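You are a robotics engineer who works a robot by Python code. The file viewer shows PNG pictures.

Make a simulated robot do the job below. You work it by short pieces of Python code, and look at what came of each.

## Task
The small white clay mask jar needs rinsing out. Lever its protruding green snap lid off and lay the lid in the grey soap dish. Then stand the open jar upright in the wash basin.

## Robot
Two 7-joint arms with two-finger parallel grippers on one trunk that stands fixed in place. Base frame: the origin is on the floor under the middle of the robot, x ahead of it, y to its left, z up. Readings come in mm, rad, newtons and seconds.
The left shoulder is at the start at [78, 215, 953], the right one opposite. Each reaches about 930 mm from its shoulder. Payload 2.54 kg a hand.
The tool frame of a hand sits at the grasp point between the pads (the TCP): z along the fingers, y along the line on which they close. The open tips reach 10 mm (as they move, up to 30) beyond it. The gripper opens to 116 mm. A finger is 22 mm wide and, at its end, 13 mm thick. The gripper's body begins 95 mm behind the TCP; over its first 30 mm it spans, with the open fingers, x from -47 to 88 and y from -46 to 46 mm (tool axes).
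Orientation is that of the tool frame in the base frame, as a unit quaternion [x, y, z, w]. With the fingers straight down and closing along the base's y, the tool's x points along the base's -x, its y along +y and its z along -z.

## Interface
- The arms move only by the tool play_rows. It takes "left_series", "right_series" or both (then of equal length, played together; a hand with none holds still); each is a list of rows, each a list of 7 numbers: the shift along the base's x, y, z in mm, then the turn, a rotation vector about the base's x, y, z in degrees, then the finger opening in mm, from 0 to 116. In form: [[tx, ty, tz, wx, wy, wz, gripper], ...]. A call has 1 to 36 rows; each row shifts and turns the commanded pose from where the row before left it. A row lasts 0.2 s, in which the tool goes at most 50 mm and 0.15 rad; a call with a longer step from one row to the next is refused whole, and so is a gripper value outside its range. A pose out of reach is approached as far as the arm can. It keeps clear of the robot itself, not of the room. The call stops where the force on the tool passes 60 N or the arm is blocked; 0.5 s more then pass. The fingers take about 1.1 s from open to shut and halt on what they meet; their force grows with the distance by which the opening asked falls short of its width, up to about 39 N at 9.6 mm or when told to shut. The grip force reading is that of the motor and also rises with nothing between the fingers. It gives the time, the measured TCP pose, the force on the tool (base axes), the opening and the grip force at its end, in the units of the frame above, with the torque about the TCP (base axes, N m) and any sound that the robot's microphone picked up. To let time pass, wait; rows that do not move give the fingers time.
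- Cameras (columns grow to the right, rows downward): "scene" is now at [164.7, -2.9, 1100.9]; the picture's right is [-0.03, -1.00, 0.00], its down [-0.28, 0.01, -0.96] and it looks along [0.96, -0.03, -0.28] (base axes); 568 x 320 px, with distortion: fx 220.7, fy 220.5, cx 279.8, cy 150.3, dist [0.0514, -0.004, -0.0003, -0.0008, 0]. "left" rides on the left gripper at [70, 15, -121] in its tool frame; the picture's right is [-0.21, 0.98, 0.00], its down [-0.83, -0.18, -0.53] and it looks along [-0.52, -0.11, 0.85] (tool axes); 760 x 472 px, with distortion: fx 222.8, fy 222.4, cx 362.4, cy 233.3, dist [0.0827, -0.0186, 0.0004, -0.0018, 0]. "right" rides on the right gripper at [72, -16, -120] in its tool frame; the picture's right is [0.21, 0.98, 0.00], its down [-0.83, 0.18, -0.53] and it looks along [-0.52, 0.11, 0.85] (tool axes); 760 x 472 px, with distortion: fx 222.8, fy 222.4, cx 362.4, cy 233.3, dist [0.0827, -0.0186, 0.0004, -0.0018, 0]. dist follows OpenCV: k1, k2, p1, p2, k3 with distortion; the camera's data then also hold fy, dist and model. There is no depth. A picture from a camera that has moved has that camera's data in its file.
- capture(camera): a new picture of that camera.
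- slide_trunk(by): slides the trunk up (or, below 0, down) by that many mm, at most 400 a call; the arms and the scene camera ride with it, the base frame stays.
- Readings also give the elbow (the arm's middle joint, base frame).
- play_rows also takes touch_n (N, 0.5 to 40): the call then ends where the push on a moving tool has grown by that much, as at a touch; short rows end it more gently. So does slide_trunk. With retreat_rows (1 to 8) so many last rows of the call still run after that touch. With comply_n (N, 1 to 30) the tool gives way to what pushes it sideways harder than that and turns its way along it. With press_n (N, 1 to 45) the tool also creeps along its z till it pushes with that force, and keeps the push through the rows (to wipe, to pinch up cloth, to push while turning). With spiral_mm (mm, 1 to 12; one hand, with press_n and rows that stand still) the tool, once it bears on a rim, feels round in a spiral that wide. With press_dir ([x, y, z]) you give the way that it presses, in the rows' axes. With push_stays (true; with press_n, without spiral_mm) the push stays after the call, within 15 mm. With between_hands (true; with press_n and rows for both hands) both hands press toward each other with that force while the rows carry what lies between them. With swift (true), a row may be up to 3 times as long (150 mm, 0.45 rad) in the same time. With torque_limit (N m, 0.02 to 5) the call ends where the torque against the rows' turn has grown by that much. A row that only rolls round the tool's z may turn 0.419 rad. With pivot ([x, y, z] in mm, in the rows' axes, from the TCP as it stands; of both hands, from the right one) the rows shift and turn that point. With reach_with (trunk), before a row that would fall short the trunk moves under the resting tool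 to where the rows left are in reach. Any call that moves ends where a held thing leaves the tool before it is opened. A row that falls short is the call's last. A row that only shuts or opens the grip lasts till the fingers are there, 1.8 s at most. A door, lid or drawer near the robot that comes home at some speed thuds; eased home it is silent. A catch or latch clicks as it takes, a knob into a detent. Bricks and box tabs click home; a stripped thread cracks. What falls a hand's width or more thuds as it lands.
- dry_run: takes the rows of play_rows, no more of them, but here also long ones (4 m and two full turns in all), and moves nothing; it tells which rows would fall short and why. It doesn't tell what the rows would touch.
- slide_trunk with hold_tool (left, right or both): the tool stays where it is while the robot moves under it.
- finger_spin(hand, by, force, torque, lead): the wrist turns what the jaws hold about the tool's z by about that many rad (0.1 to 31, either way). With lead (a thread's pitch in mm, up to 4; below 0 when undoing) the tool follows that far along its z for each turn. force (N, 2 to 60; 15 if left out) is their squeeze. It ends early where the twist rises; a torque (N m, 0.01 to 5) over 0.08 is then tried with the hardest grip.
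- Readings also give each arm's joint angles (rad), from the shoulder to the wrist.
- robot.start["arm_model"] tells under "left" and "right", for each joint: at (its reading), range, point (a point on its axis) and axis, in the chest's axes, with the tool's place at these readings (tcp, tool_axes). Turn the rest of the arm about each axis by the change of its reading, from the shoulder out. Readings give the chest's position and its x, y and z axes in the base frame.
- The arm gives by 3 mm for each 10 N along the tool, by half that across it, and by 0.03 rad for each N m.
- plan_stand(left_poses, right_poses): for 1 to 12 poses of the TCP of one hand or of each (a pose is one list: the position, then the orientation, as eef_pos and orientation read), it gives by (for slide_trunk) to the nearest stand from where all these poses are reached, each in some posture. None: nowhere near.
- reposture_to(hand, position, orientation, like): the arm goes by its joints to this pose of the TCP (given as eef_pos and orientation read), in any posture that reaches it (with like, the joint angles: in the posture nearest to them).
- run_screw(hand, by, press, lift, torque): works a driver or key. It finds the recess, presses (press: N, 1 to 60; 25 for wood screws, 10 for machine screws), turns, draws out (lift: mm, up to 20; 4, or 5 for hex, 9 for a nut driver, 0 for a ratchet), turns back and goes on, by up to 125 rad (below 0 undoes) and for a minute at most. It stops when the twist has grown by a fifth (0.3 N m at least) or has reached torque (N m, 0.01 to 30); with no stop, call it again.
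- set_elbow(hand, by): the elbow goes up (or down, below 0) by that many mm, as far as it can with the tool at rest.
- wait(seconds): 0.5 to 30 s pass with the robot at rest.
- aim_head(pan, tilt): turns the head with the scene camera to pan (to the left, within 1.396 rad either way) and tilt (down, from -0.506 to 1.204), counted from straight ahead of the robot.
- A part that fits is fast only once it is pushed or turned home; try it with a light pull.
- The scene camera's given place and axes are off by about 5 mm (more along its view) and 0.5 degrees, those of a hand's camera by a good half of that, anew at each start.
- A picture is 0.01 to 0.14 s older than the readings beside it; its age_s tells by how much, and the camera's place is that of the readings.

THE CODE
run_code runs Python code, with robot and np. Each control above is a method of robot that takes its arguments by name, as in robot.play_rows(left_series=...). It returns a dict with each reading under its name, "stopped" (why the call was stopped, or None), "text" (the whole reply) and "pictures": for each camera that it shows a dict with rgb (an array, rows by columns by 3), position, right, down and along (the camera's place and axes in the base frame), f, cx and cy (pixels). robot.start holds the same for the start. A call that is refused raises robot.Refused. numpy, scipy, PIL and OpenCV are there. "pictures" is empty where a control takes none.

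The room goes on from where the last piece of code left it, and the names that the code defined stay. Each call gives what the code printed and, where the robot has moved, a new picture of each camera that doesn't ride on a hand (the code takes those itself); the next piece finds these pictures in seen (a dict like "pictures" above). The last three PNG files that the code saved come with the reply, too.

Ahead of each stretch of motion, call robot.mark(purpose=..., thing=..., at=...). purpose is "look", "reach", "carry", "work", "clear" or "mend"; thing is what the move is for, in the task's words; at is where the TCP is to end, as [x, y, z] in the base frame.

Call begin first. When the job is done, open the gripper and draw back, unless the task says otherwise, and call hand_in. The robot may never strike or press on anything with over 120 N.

Request:
begin()

```text
The code runs in /workdir/runs/start0.
time: 0.0
left_eef_pos: [459.8, 141.8, 1160.1]
left_orientation: [0.001, 1.0, -0.001, 0.0]
left_force: [0.2, -0.3, 0.3]
left_ft_torque: [-0.03, 0.03, 0.01]
left_opening: 116.2
left_gripper_force: 0.1
left_joint angles: [2.655, 0.433, -1.976, 1.216, -0.689, 2.011, -2.361]
left_elbow: [239.0, 343.8, 1239.3]
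right_eef_pos: [296.0, -149.4, 1089.9]
right_orientation: [0.0, 1.0, 0.0, 0.001]
right_force: [-0.1, -0.3, -0.1]
right_ft_torque: [0.0, 0.02, -0.02]
right_opening: 116.3
right_gripper_force: 0.1
right_joint angles: [2.487, 0.773, -1.422, 1.892, -0.613, 2.011, -1.737]
right_elbow: [235.9, -443.5, 1162.8]
trunk travel left (down, up): [-190.0, 99.0]
chest position: [46.8, 0.2, 953.4]
chest axes: [[1.0, -0.0004, 0.0], [0.0004, 1.0, 0.0], [0.0, 0.0, 1.0]]
head pan, tilt: [-0.03, 0.286]
at 0 s; pictures: scene
```

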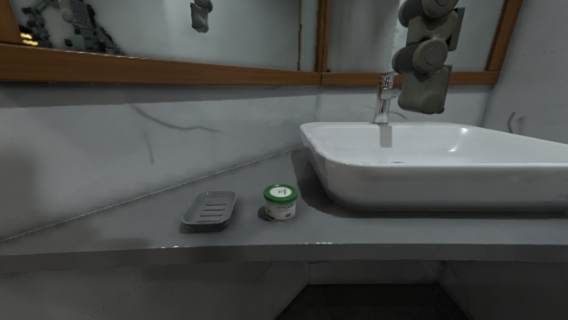

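```python
from PIL import Image
import cv2, json
print(robot.start.keys())
print(robot.start['arm_model'])
P={}
for c in ['scene','left','right']:
    r=robot.capture(camera=c)
    p=r['pictures'][c]; P[c]=p
    print(c,{k:v for k,v in p.items() if k!='rgb'})
    im=Image.fromarray(p['rgb']); im=im.resize((im.width*2,im.height*2),Image.LANCZOS); im.save(c+'.png')
```

```text
dict_keys(['stopped', 'text', 'time', 'left_eef_pos', 'left_orientation', 'left_force', 'left_ft_torque', 'left_opening', 'left_gripper_force', 'left_joint angles', 'left_elbow', 'right_eef_pos', 'right_orientation', 'right_force', 'right_ft_torque', 'right_opening', 'right_gripper_force', 'right_joint angles', 'right_elbow', 'trunk travel left (down, up)', 'chest position', 'chest axes', 'head pan, tilt', 'pictures', 'arm_model'])
{'left': {'at': [2.65552, 0.43214, -1.97641, 1.21562, -0.68906, 2.00992, -2.36178], 'range': [[-1.15192, 2.96706], [-0.40143, 2.56563], [-2.56563, 2.56563], [0.03491, 2.51327], [-2.86234, 2.86234], [-2.00713, 2.00713], [-3.00197, 3.00197]], 'point': [[30.0, 150.6, 0.0], [30.0, 215.0, 0.0], [74.6, 259.0, 84.3], [189.1, 344.9, 284.1], [263.3, 289.3, 344.4], [412.0, 142.1, 442.7], [412.0, 142.1, 387.7]], 'axis': [[0.0, -1.0, 0.0], [-0.8841, 0.0, 0.4672], [-0.4243, -0.4188, -0.8028], [0.7352, 0.3583, -0.5754], [-0.6432, 0.6367, -0.4253], [0.7035, 0.7107, -0.0001], [-0.0001, 0.0001, 1.0]], 'slides': [False, False, False, False, False, False, False], 'tcp': [412.1, 142.1, 207.7], 'tool_axes': [[-1.0, 0.0005, -0.0001], [0.0005, 1.0, -0.0001], [0.0001, -0.0001, -1.0]]}, 'right': {'at': [2.48762, 0.77231, -1.42262, 1.89246, -0.61174, 2.00992, -1.73625], 'range': [[-1.15192, 2.96706], [-0.40143, 2.56563], [-2.56563, 2.56563], [0.03491, 2.51327], [-2.86234, 2.86234], [-2.00713, 2.00713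], [-3.00197, 3.00197]], 'point': [[30.0, -150.6, 0.0], [30.0, -215.0, 0.0], [75.8, -288.3, 59.7], [188.6, -445.1, 211.7], [215.0, -356.7, 272.8], [249.5, -150.3, 371.1], [249.5, -150.3, 316.1]], 'axis': [[0.0, -1.0, 0.0], [0.7937, 0.0, -0.6084], [0.4358, -0.6978, 0.5685], [-0.8477, -0.1058, 0.5199], [0.1494, 0.8927, 0.4252], [-0.9863, 0.165, 0.0001], [0.0, 0.0001, -1.0]], 'slides': [False, False, False, False, False, False, False], 'tcp': [249.5, -150.3, 136.1], 'tool_axes': [[-1.0, 0.0003, 0.0], [0.0003, 1.0, 0.0001], [0.0, 0.0001, -1.0]]}}
scene {'position': array([ 164.7,   -2.9, 1100.9]), 'right': array([-0.0298, -0.9996,  0.    ]), 'down': array([-0.2819,  0.0084, -0.9594]), 'along': array([ 0.959 , -0.0286, -0.282 ]), 'f': 220.7, 'cx': 279.8, 'cy': 150.3, 'fy': 220.5, 'dist': array([ 0.0514, -0.004 , -0.0003, -0.0008,  0.    ]), 'model': 'radial', 'age_s': 0.02}
left {'position': array([ 389.2,  157.2, 1281.1]), 'right': array([ 2.143e-01,  9.768e-01, -7.000e-04]), 'down': array([ 0.8256, -0.1807,  0.5347]), 'along': array([ 0.5221, -0.1152, -0.8451]), 'f': 222.8, 'cx': 362.4, 'cy': 233.3, 'fy': 222.4, 'dist': array([ 0.0827, -0.0186,  0.0004, -0.0018,  0.    ]), 'model': 'radial', 'age_s': 0.022}
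right {'position': array([ 225.6, -165.8, 1209.4]), 'right': array([-0.2147,  0.9767, -0.0011]), 'down': array([0.8251, 0.182 , 0.5348]), 'along': array([ 0.5225,  0.1139, -0.845 ]), 'f': 222.8, 'cx': 362.4, 'cy': 233.3, 'fy': 222.4, 'dist': array([ 0.0827, -0.0186,  0.0004, -0.0018,  0.    ]), 'model': 'radial', 'age_s': 0.051}
at 0 s; pictures: scene.png, left.png, right.png
```

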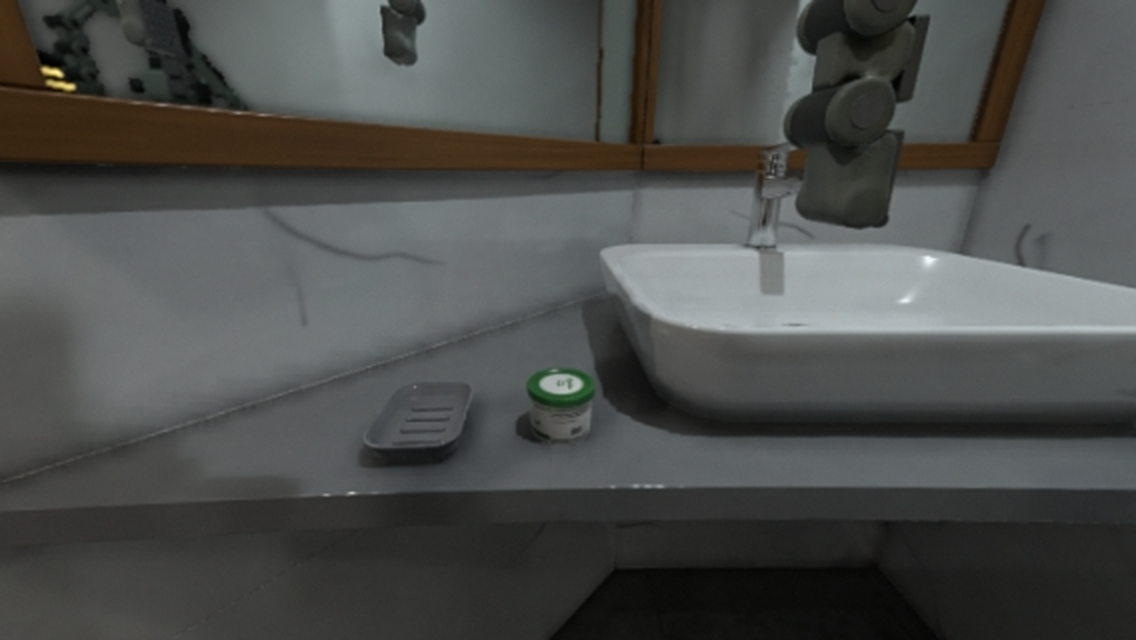

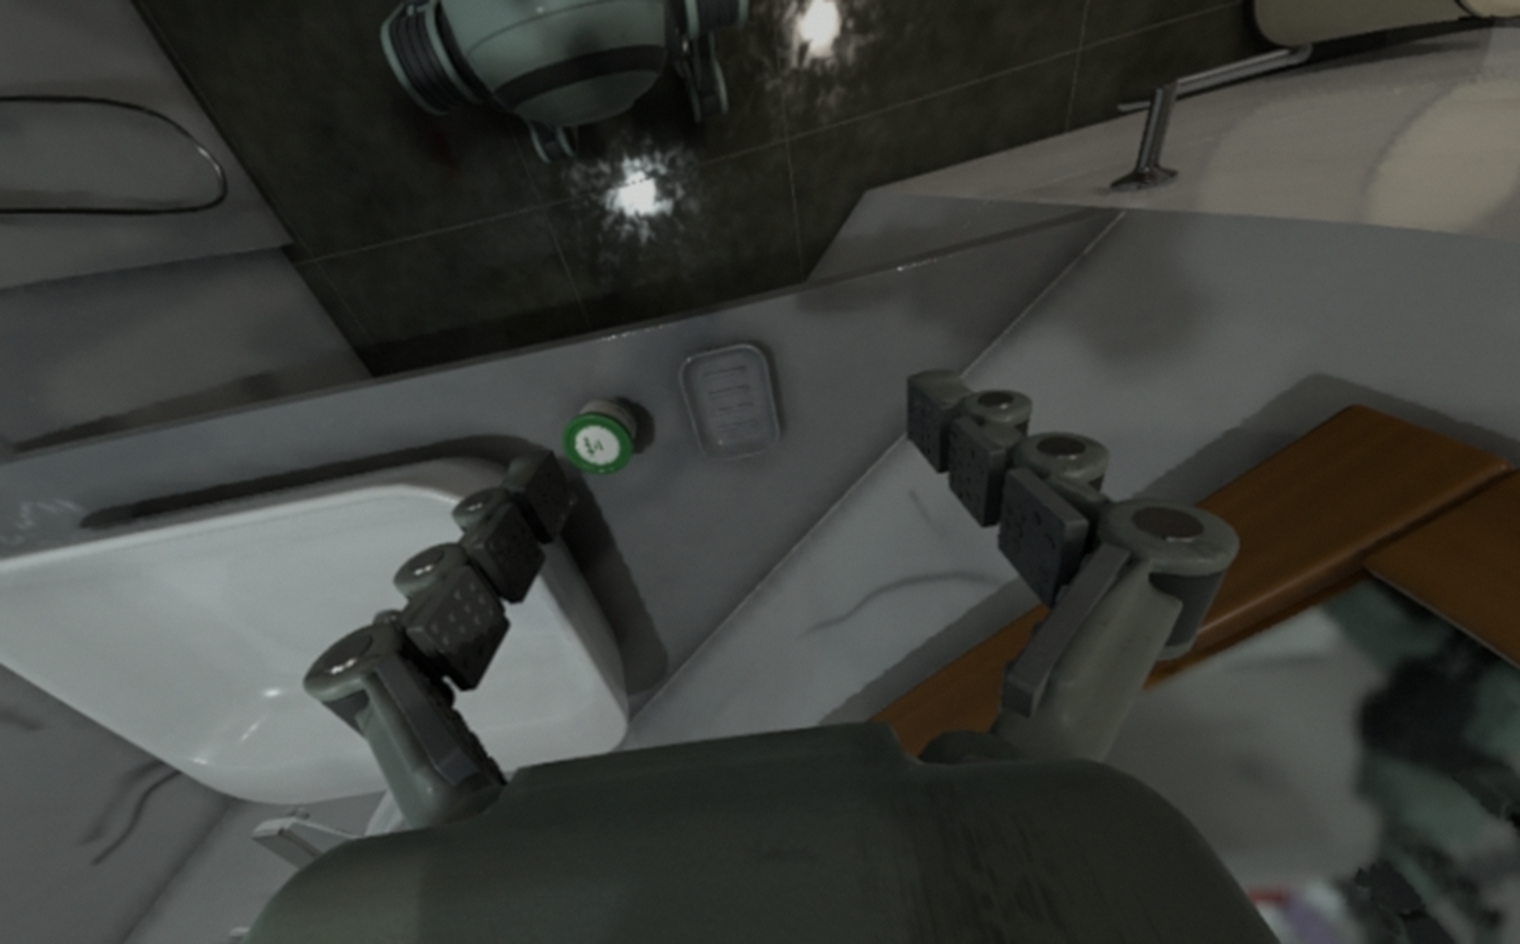

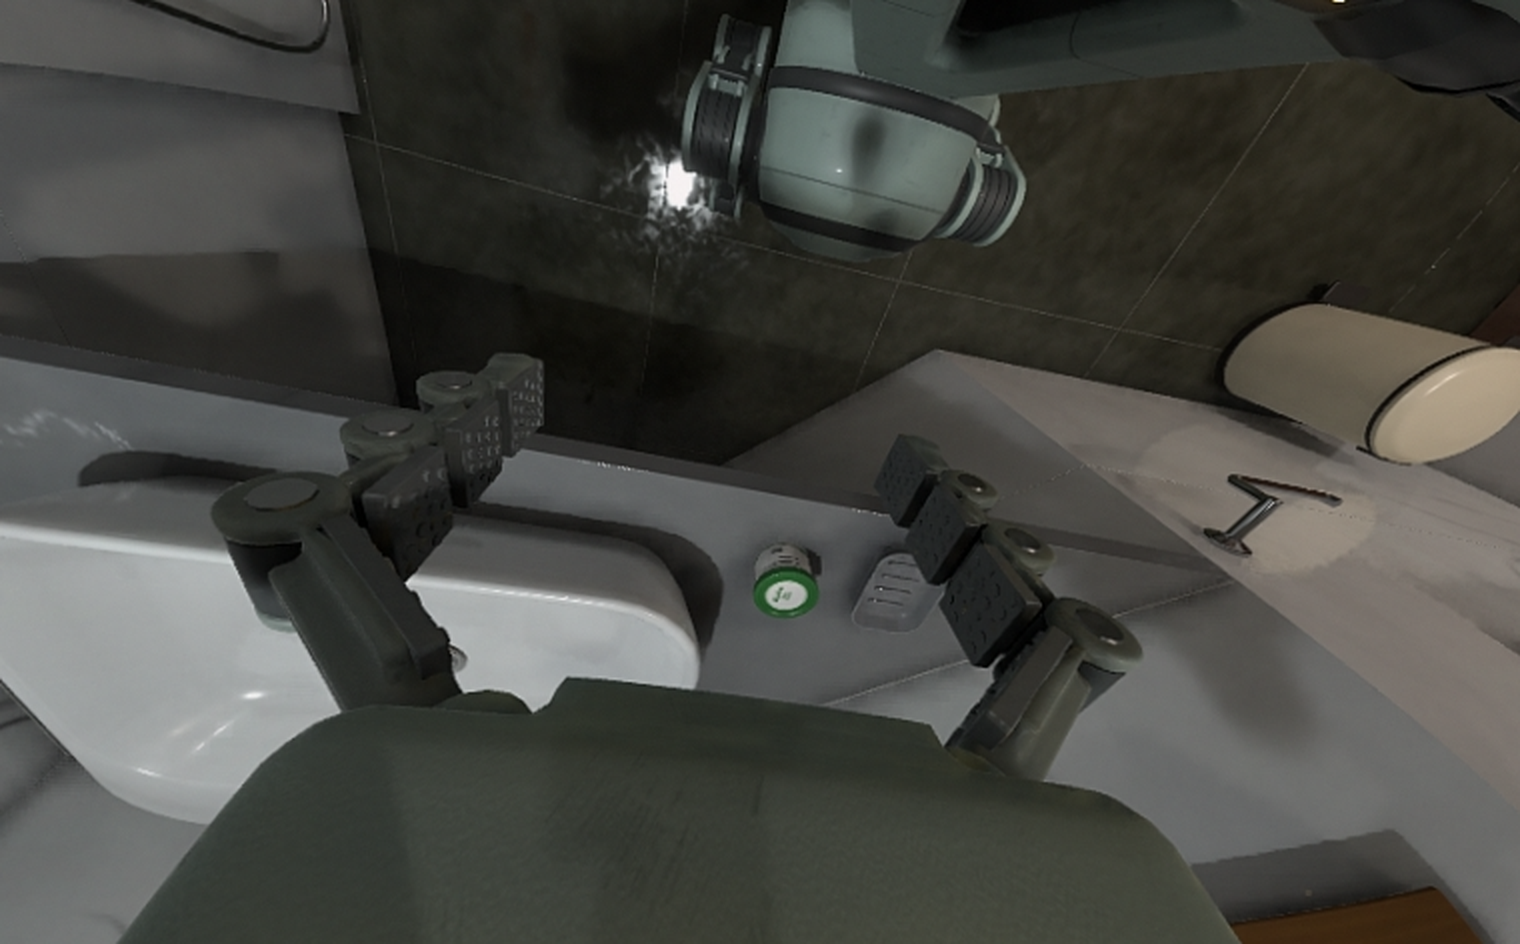

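```python
def K(p): return np.array([[p['f'],0,p['cx']],[0,p.get('fy',p['f']),p['cy']],[0,0,1.]])
def Rm(p): return np.array([p['right'],p['down'],p['along']])
def ray(p,u,v):
    n=cv2.undistortPointsIter(np.array([[[u,v]]],float),K(p),np.array(p['dist']),None,None,(3,100,1e-9))[0,0]
    d=Rm(p).T@np.array([n[0],n[1],1]); return np.array(p['position']),d/np.linalg.norm(d)
def proj(p,X):
    X=np.atleast_2d(X).astype(float); c=(X-p['position'])@Rm(p).T
    return cv2.projectPoints(c,np.zeros(3),np.zeros(3),K(p),np.array(p['dist']))[0][:,0]
def onz(p,u,v,z):
    o,d=ray(p,u,v); return o+d*(z-o[2])/d[2]
def tri(obs):
    A=np.zeros((3,3));b=np.zeros(3);rs=[ray(*o) for o in obs]
    for o,d in rs:
        M=np.eye(3)-np.outer(d,d);A+=M;b+=M@o
    X=np.linalg.solve(A,b)
    return X,[np.linalg.norm(np.cross(X-o,d)) for o,d in rs]
def crop(p,box,s,name,gain=1.0,pts=None):
    a=np.clip(p['rgb'].astype(float)*gain,0,255).astype(np.uint8)
    im=np.array(Image.fromarray(a).crop(box).resize(((box[2]-box[0])*s,(box[3]-box[1])*s),Image.BICUBIC))
    if pts is not None:
        for q in pts:
            cv2.circle(im,(int((q[0]-box[0]+.5)*s),int((q[1]-box[1]+.5)*s)),1,(255,0,0),-1)
    Image.fromarray(im).save(name)
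crop(P['scene'],(170,160,330,250),9,'a.png',1.6)
crop(P['left'],(260,155,410,255),9,'b.png',1.8)
crop(P['right'],(355,250,485,330),10,'c.png',1.6)
```

```text
at 0 s; pictures: a.png, b.png, c.png
```

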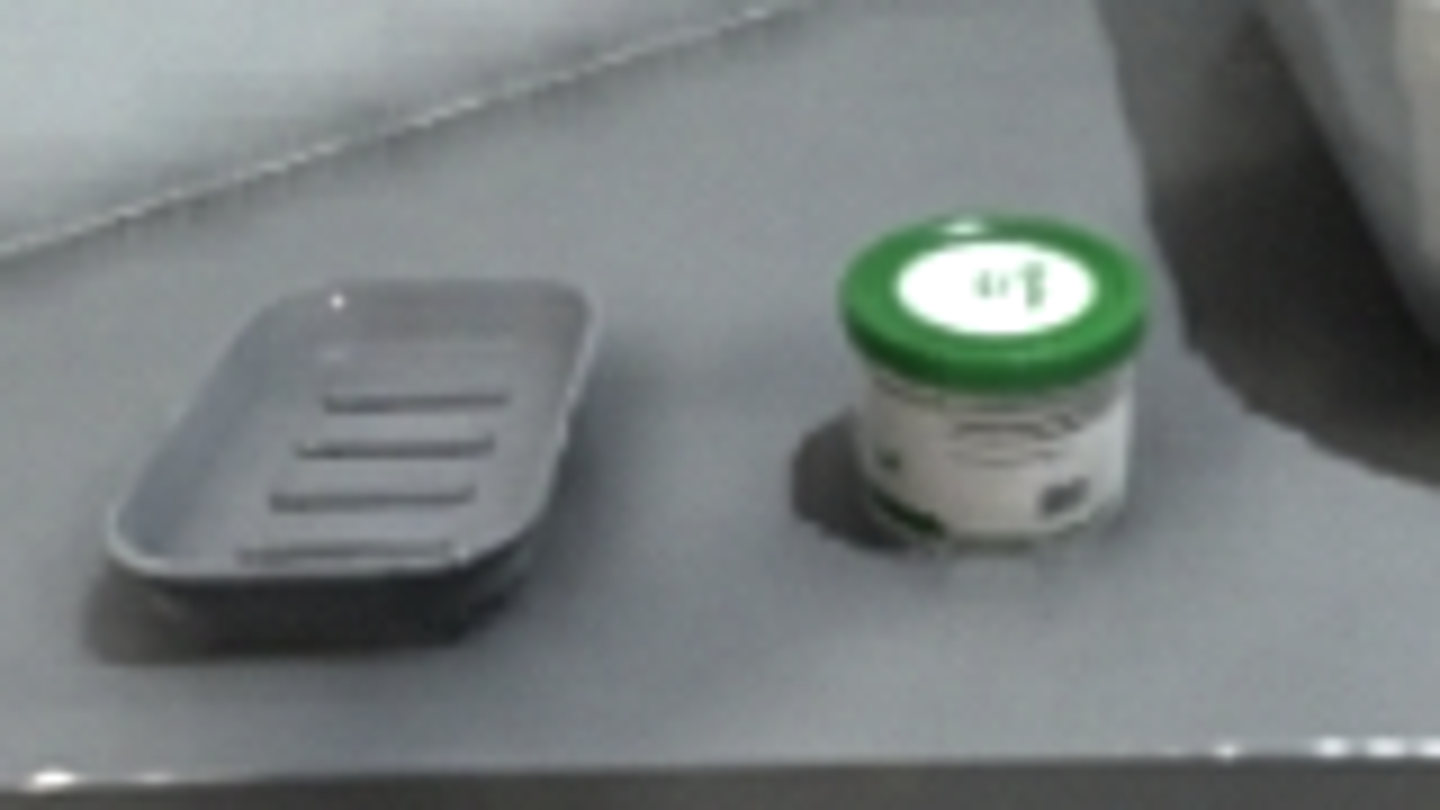

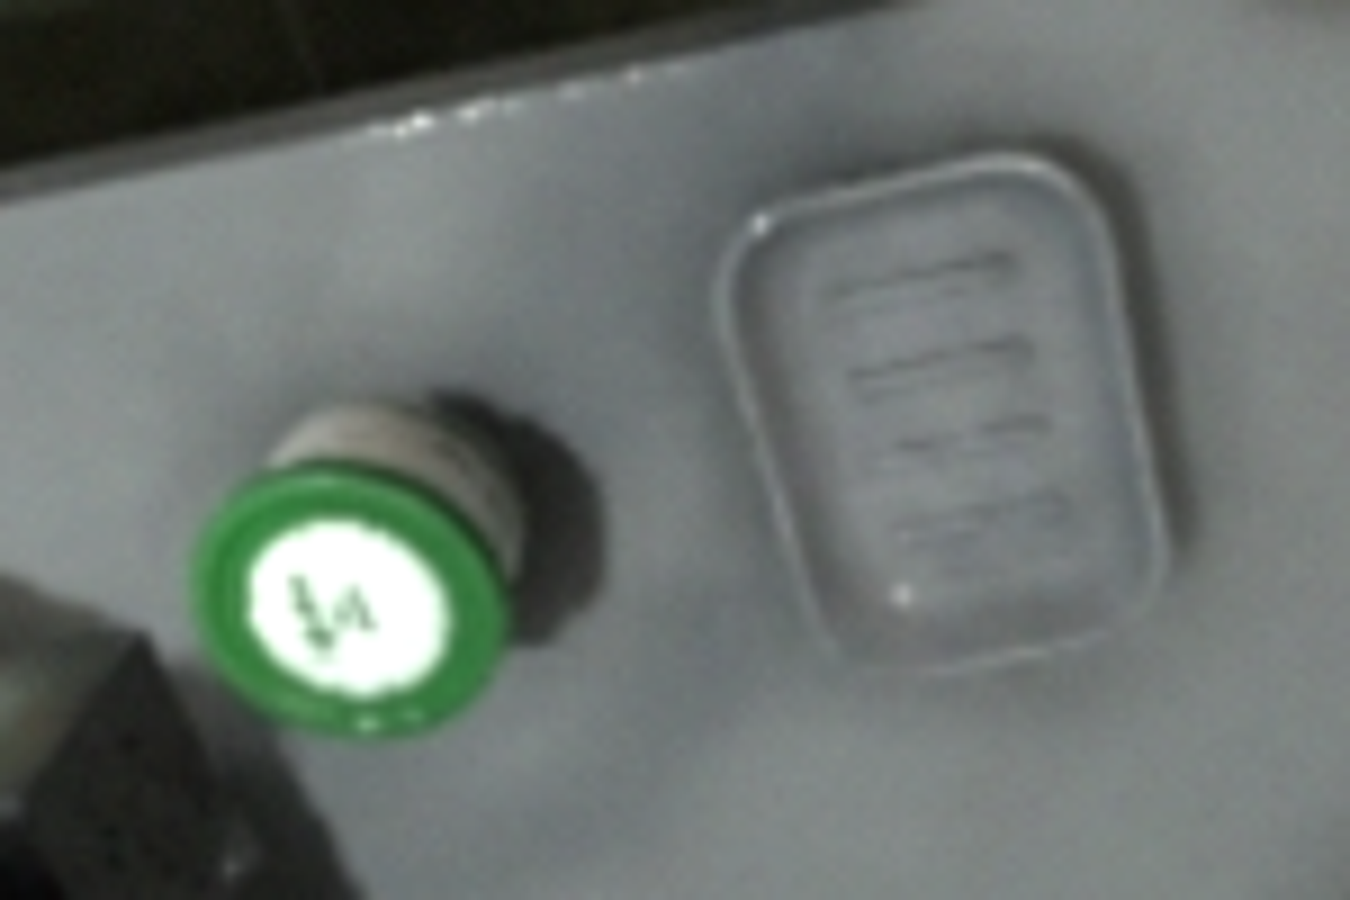

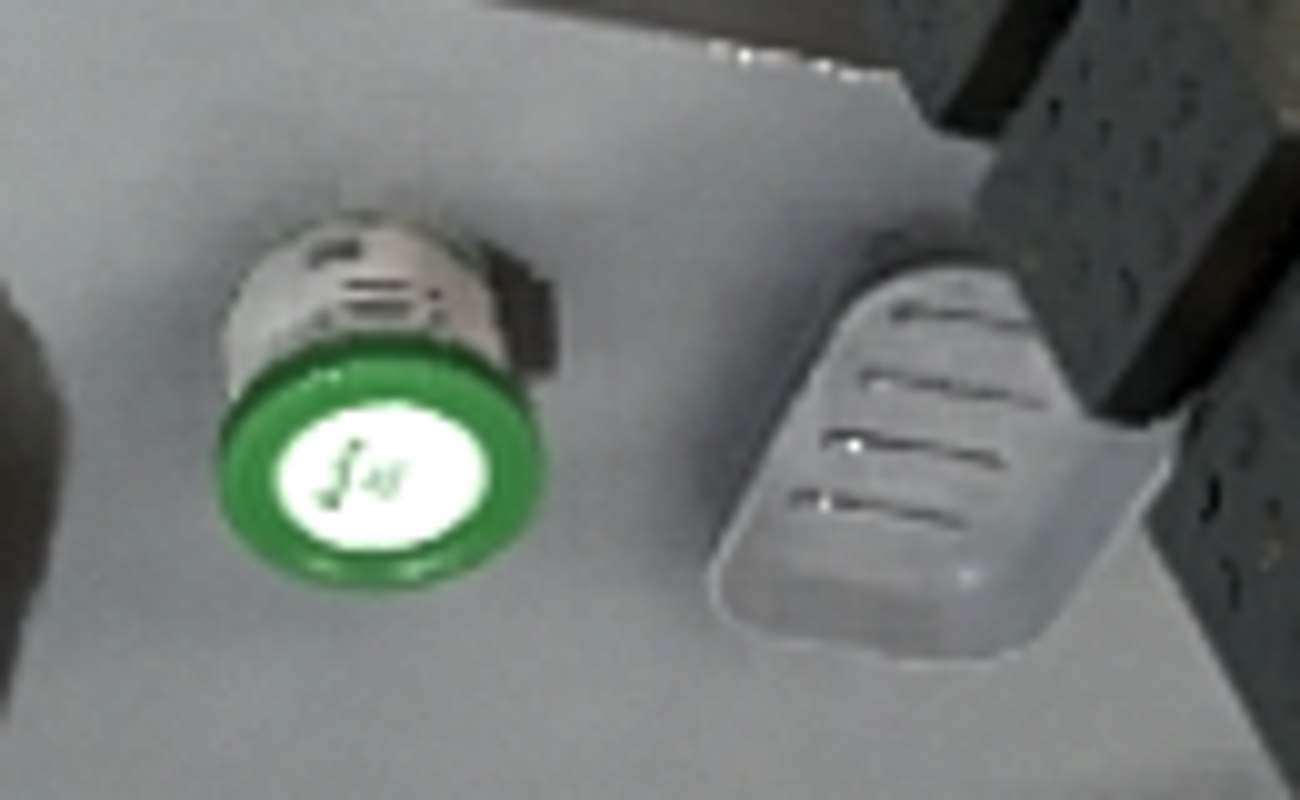

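```python
S,L,Rr=P['scene'],P['left'],P['right']
def a_(x,y): return (S,170+x/9-.5,160+y/9-.5)
def b_(x,y): return (L,260+x/9-.5,155+y/9-.5)
def c_(x,y): return (Rr,355+x/10-.5,250+y/10-.5)
np.set_printoptions(precision=1,suppress=True)
print('lid',tri([a_(996,287),b_(349,606),c_(381,476)]))
print(tri([b_(349,606),c_(381,476)]),tri([a_(996,287),b_(349,606)]),tri([a_(996,287),c_(381,476)]))
# ribs
print('rib2 -y end',tri([a_(472,492),b_(850,380),c_(862,376)]))
print('rib2 +y end',tri([a_(272,500),b_(1030,348),c_(1045,403)]))
print('rib4 -y end',tri([a_(508,398),b_(895,530),c_(790,497)]))
print('rib4 +y end',tri([a_(325,403),b_(1067,500),c_(968,523)]))
X=tri([a_(996,287),b_(349,606),c_(381,476)])[0]
for f,pts in [(a_,[(840,295),(1150,295),(995,210),(995,365),(995,395)]),(b_,[(192,590),(512,620),(330,460),(375,742)]),(c_,[(217,470),(547,460),(380,335),(380,592)])]:
    print([onz(*f(*q),X[2]-2) for q in pts])
```

```text
lid (array([579.3, -19.2, 882.9]), [np.float64(7.319804023877451), np.float64(1.3210533443576489), np.float64(8.25863554887004)])
(array([583.3, -21.6, 872. ]), [np.float64(2.358006321009741), np.float64(2.35800632100945)]) (array([576.6, -15.4, 891.3]), [np.float64(0.6360979103541307), np.float64(0.6360979103541113)]) (array([571.3, -20.9, 888.1]), [np.float64(7.513880059317918), np.float64(7.513880059317781)])
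rib2 -y end (array([567.2,  99.2, 839.7]), [np.float64(8.167063798319726), np.float64(1.021335550530552), np.float64(8.814837899393266)])
rib2 +y end (array([567. , 143.2, 839.5]), [np.float64(8.264795361367204), np.float64(2.6660124385194934), np.float64(9.213825934300822)])
rib4 -y end (array([609.6,  99.8, 838.6]), [np.float64(8.62277634081052), np.float64(0.7995451158416957), np.float64(9.084705052898297)])
rib4 +y end (array([608.7, 143.8, 839.3]), [np.float64(8.55999758772377), np.float64(1.4820879902187103), np.float64(9.3565469108212)])
[array([594.9,  20.6, 880.9]), array([592.7, -53.2, 880.9]), array([641.4, -17.7, 880.9]), array([560.4, -15.2, 880.9]), array([547.5, -14.8, 880.9])]
[array([570.1, -51.8, 880.9]), array([592.6,  15.3, 880.9]), array([546.1, -10. , 880.9]), array([617.5, -26.9, 880.9])]
[array([576.8, -59.1, 880.9]), array([558.5,   7.6, 880.9]), array([531.9, -36.5, 880.9]), array([605.9, -14.9, 880.9])]
at 0 s; pictures: none, as the robot has not moved
```

```python
crop(S,(280,60,568,270),5,'a.png',1.5)
crop(L,(0,180,360,472),4,'b.png',1.9)
crop(Rr,(0,160,400,472),4,'c.png',1.7)
```

```text
at 0 s; pictures: a.png, b.png, c.png
```

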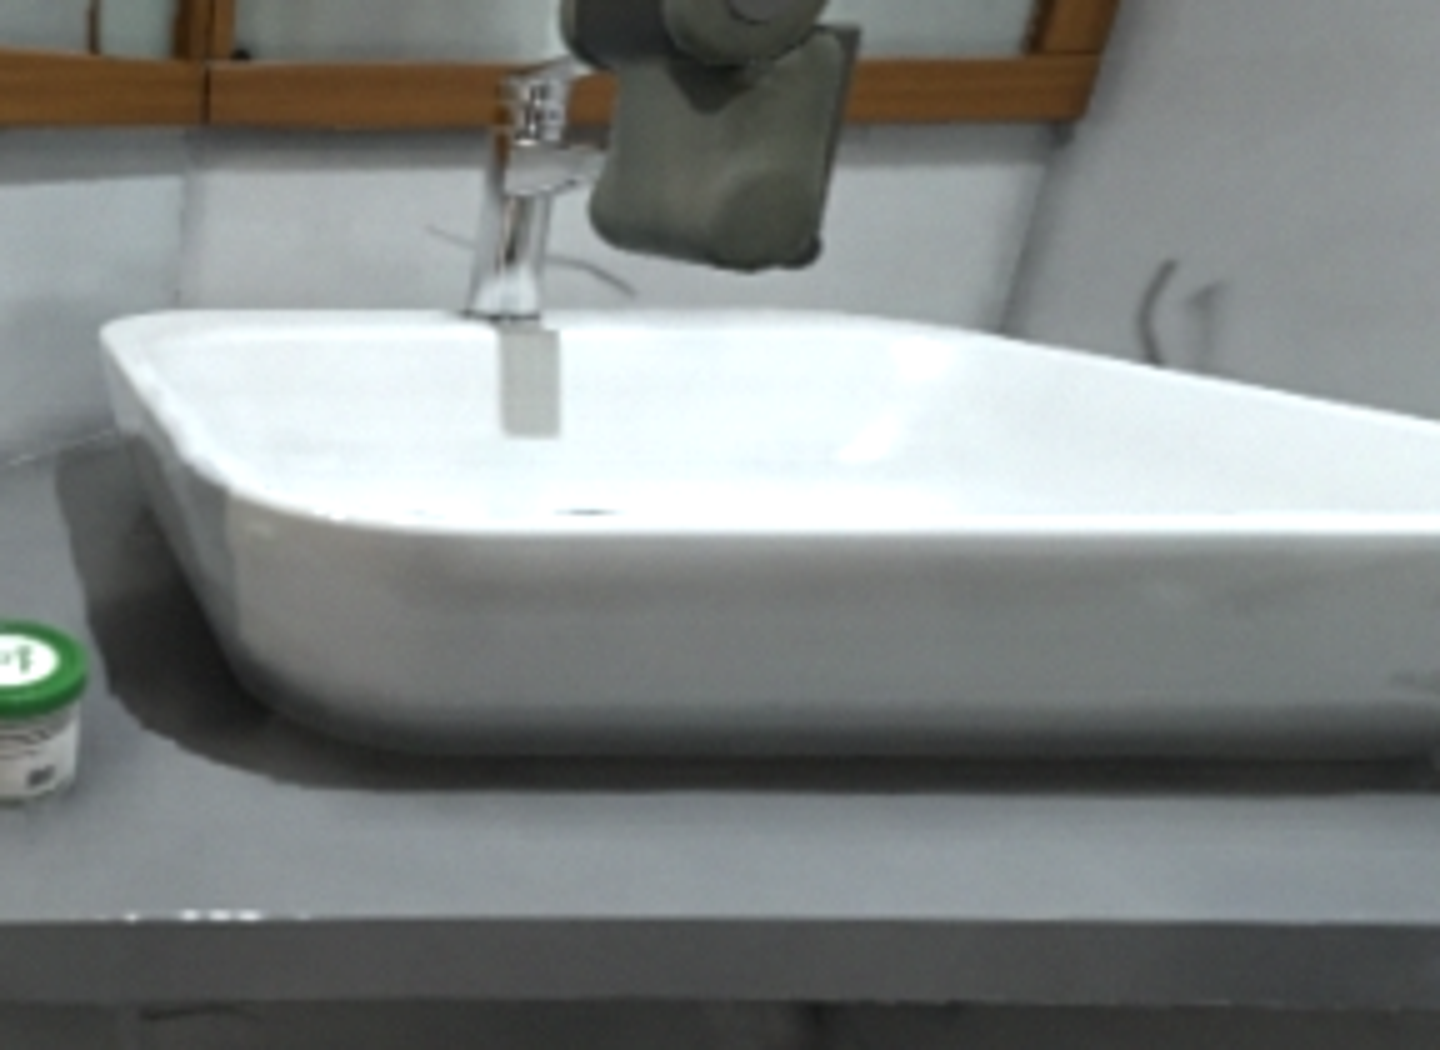

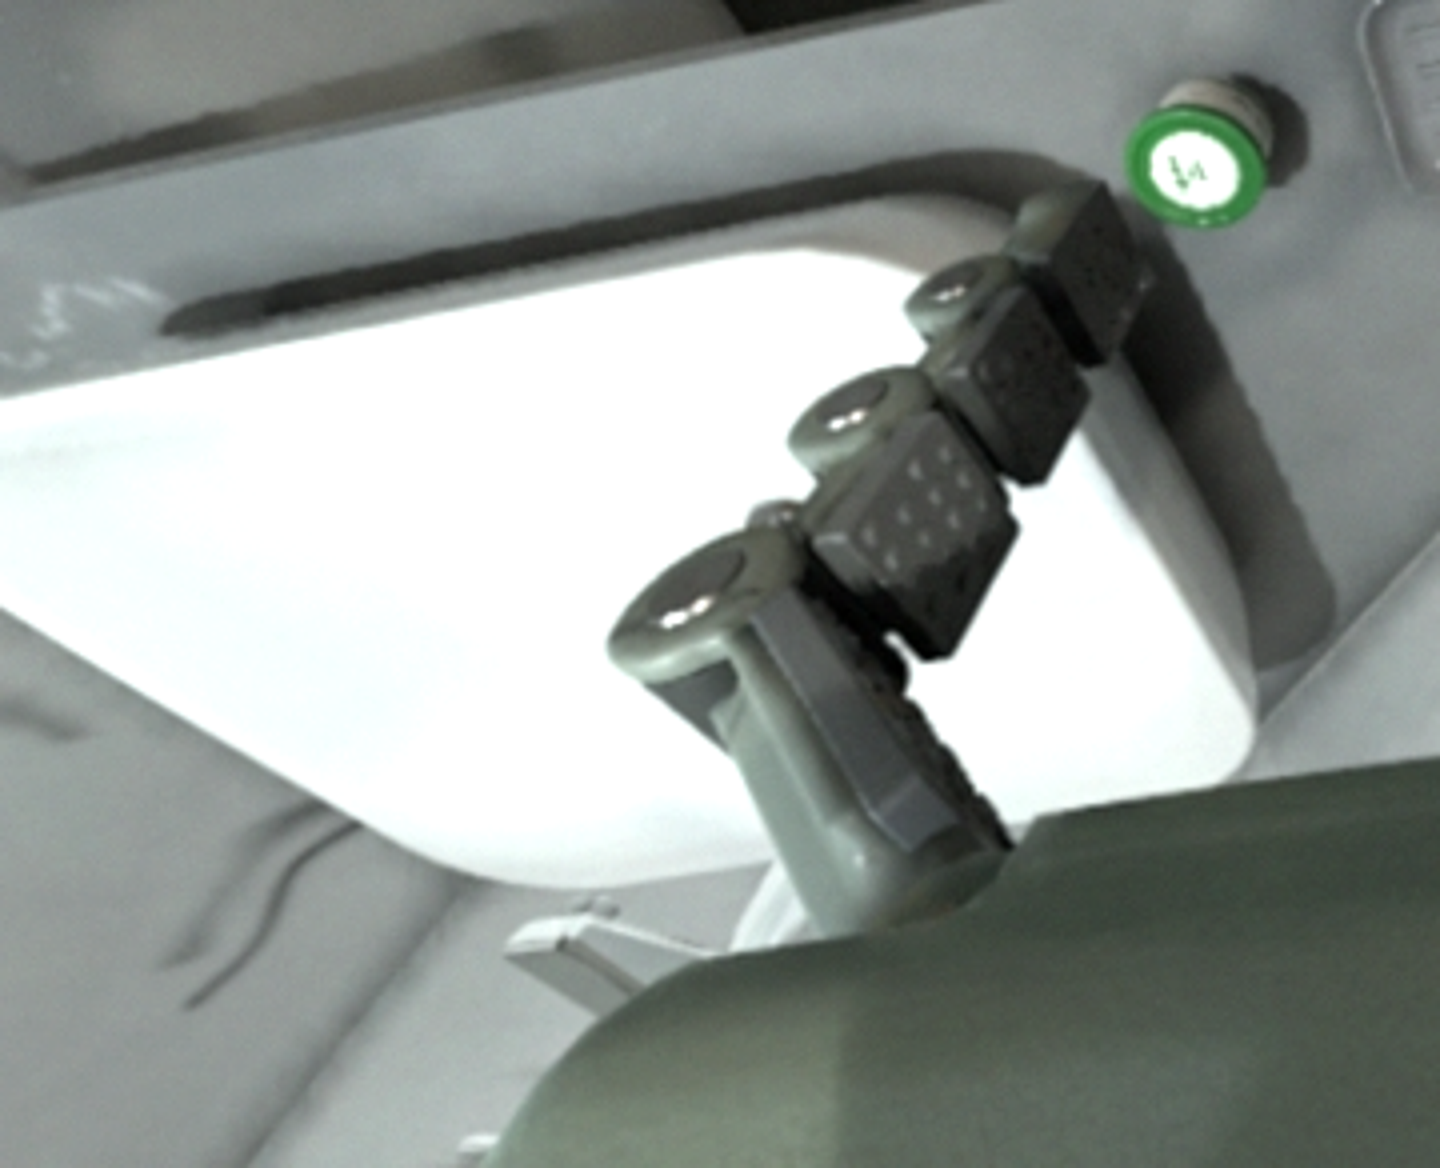

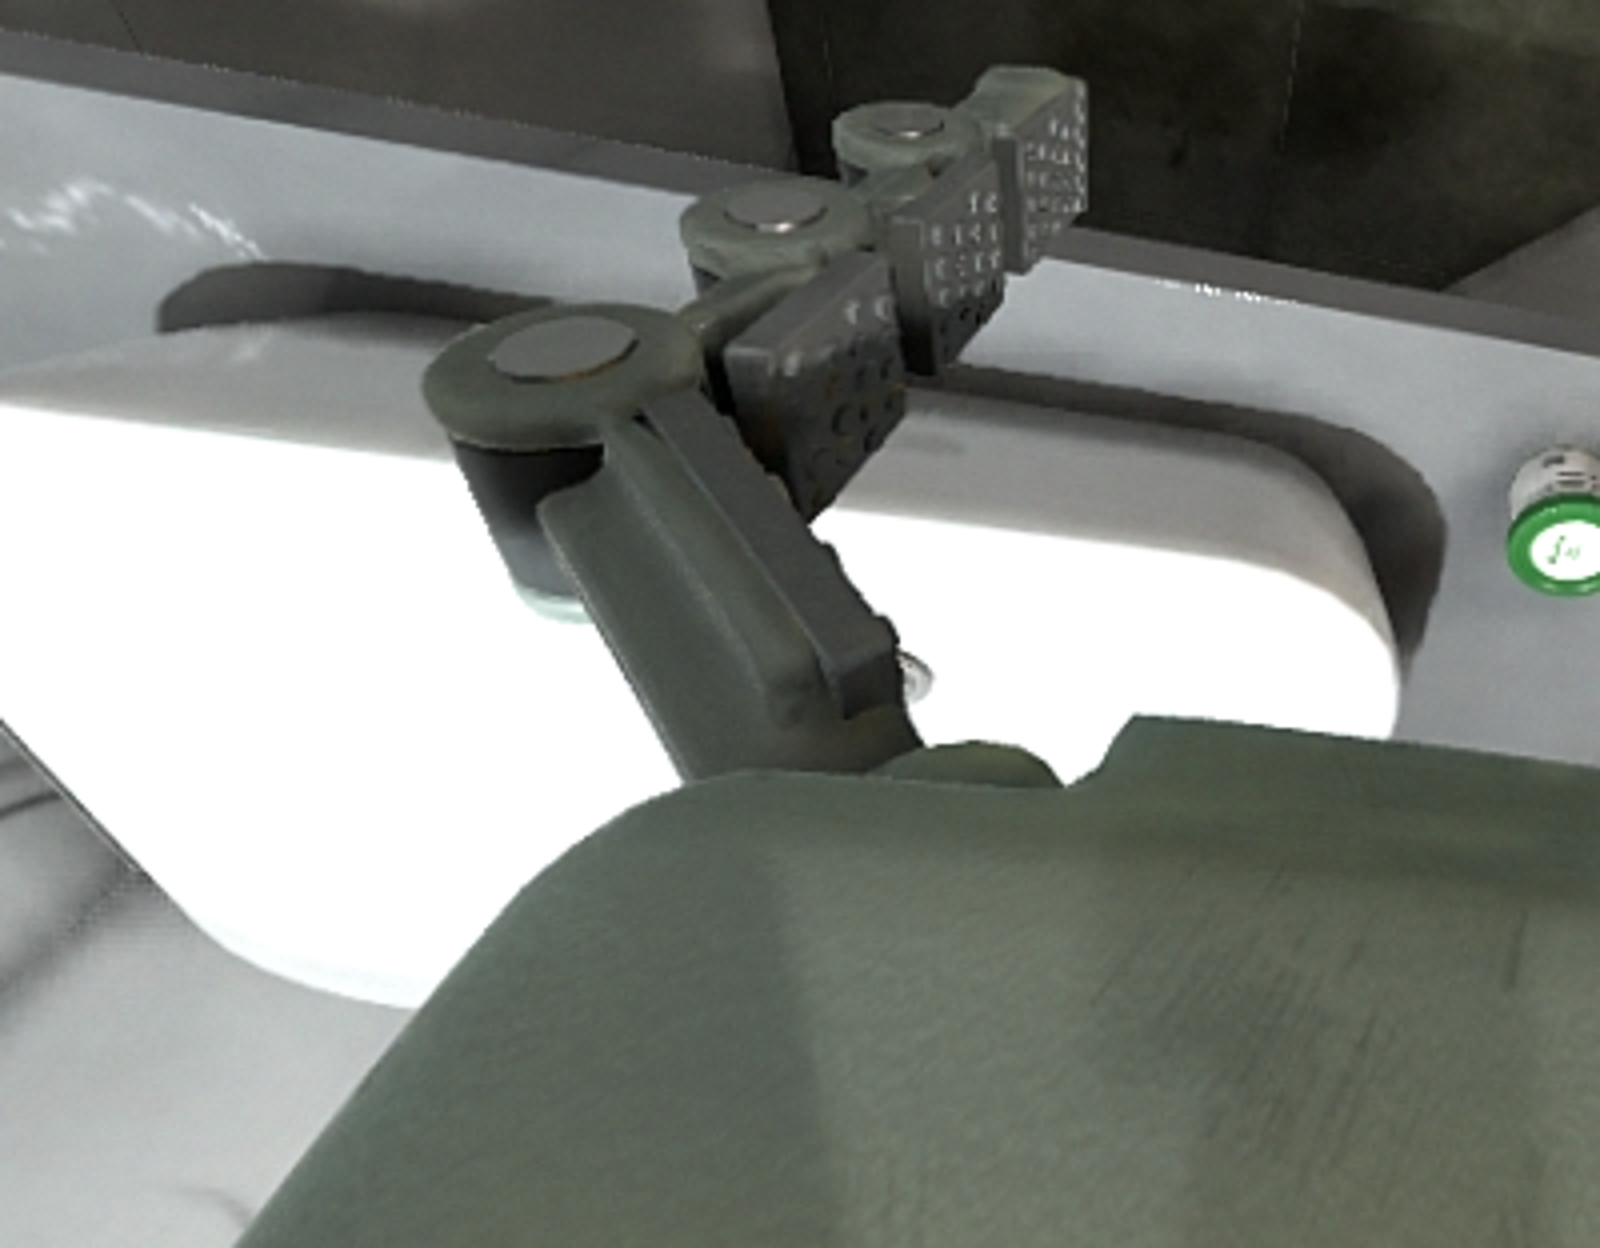

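```python
def A_(x,y): return (S,280+x/5-.5,60+y/5-.5)
def B_(x,y): return (L,x/4-.5,180+y/4-.5)
def C_(x,y): return (Rr,x/4-.5,160+y/4-.5)
for z in [820,830,840]:
    print('counter edge',z,[onz(*A_(*q),z) for q in [(200,917),(1200,920)]],[onz(*B_(*q),z) for q in [(900,25),(300,143)]],[onz(*C_(*q),z) for q in [(1220,290),(400,143)]])
for z in [930,945,960,975]:
    print('rim',z,[onz(*A_(*q),z) for q in [(600,535),(1300,535)]],[onz(*B_(*q),z) for q in [(700,258),(200,356)]],[onz(*C_(*q),z) for q in [(1100,545),(200,430)]])
def ortho(p,z,x0=400,x1=1150,y0=-850,y1=450,s=1,gain=1.3):
    xs=np.arange(x1,x0,-1/s);ys=np.arange(y1,y0,-1/s)
    G=np.stack(np.meshgrid(xs,ys,indexing='ij'),-1).reshape(-1,2);G=np.c_[G,np.full(len(G),z)]
    c=(G-p['position'])@Rm(p).T
    n=c[:,:2]/c[:,2:]; r2=(n**2).sum(1);k1,k2,p1,p2,k3=p['dist']
    f=1+k1*r2+k2*r2**2
    xd=n[:,0]*f+2*p1*n[:,0]*n[:,1]+p2*(r2+2*n[:,0]**2); yd=n[:,1]*f+p1*(r2+2*n[:,1]**2)+2*p2*n[:,0]*n[:,1]
    u=xd*p['f']+p['cx'];v=yd*p['fy']+p['cy'];u[(r2>4.5)|(c[:,2]<0)]=-10
    im=cv2.remap(p['rgb'],u.reshape(len(xs),-1).astype('f4'),v.reshape(len(xs),-1).astype('f4'),cv2.INTER_CUBIC)
    im=np.clip(im*gain,0,255).astype('u1')
    st=100 if s<3 else 20
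    for x in range(int(np.ceil(x0/st))*st,x1,st):
        cv2.line(im,(0,int((x1-x)*s)),(im.shape[1],int((x1-x)*s)),(255,255,0),1);cv2.putText(im,str(x),(0,int((x1-x)*s)),0,.5,(255,0,0))
    for y in range(int(np.ceil(y0/st))*st,y1,st):
        cv2.line(im,(int((y1-y)*s),0),(int((y1-y)*s),im.shape[0]),(255,255,0),1);cv2.putText(im,str(y),(int((y1-y)*s),12),0,.5,(255,0,0))
    return im
for n,p in zip('abc',[S,L,Rr]): Image.fromarray(ortho(p,950)).save(n+'.png')
```

```text
counter edge 820 [array([509.7, -86.8, 820. ]), array([ 508.2, -447.5,  820. ])] [array([ 496.6, -162.6,  820. ]), array([ 496. , -501.4,  820. ])] [array([ 488.8, -229.8,  820. ]), array([ 487.9, -577.9,  820. ])]
counter edge 830 [array([497.4, -83.8, 830. ]), array([ 496. , -431.7,  830. ])] [array([ 494.3, -155.7,  830. ]), array([ 493.7, -487.1,  830. ])] [array([ 482.1, -228.1,  830. ]), array([ 481.2, -567.3,  830. ])]
counter edge 840 [array([485.1, -80.8, 840. ]), array([ 483.7, -415.8,  840. ])] [array([ 492. , -148.8,  840. ]), array([ 491.4, -472.9,  840. ])] [array([ 475.3, -226.5,  840. ]), array([ 474.5, -556.7,  840. ])]
rim 930 [array([ 613.1, -276.5,  930. ]), array([ 608.3, -562.3,  930. ])] [array([ 555.2, -231.5,  930. ]), array([ 556.8, -481.9,  930. ])] [array([ 559.3, -251.4,  930. ]), array([ 556.8, -570.8,  930. ])]
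rim 945 [array([ 573.8, -252.5,  945. ]), array([ 569.3, -513.2,  945. ])] [array([ 548.1, -214.9,  945. ]), array([ 549.6, -454.6,  945. ])] [array([ 541.4, -246.8,  945. ]), array([ 539., -549.,  945.])]
rim 960 [array([ 534.4, -228.5,  960. ]), array([ 530.4, -464.1,  960. ])] [array([ 541. , -198.3,  960. ]), array([ 542.5, -427.3,  960. ])] [array([ 523.4, -242.2,  960. ]), array([ 521.3, -527.3,  960. ])]
rim 975 [array([ 495. , -204.5,  975. ]), array([ 491.5, -415. ,  975. ])] [array([ 533.9, -181.7,  975. ]), array([ 535.3, -400. ,  975. ])] [array([ 505.5, -237.6,  975. ]), array([ 503.5, -505.6,  975. ])]
at 0 s; pictures: a.png, b.png, c.png
```

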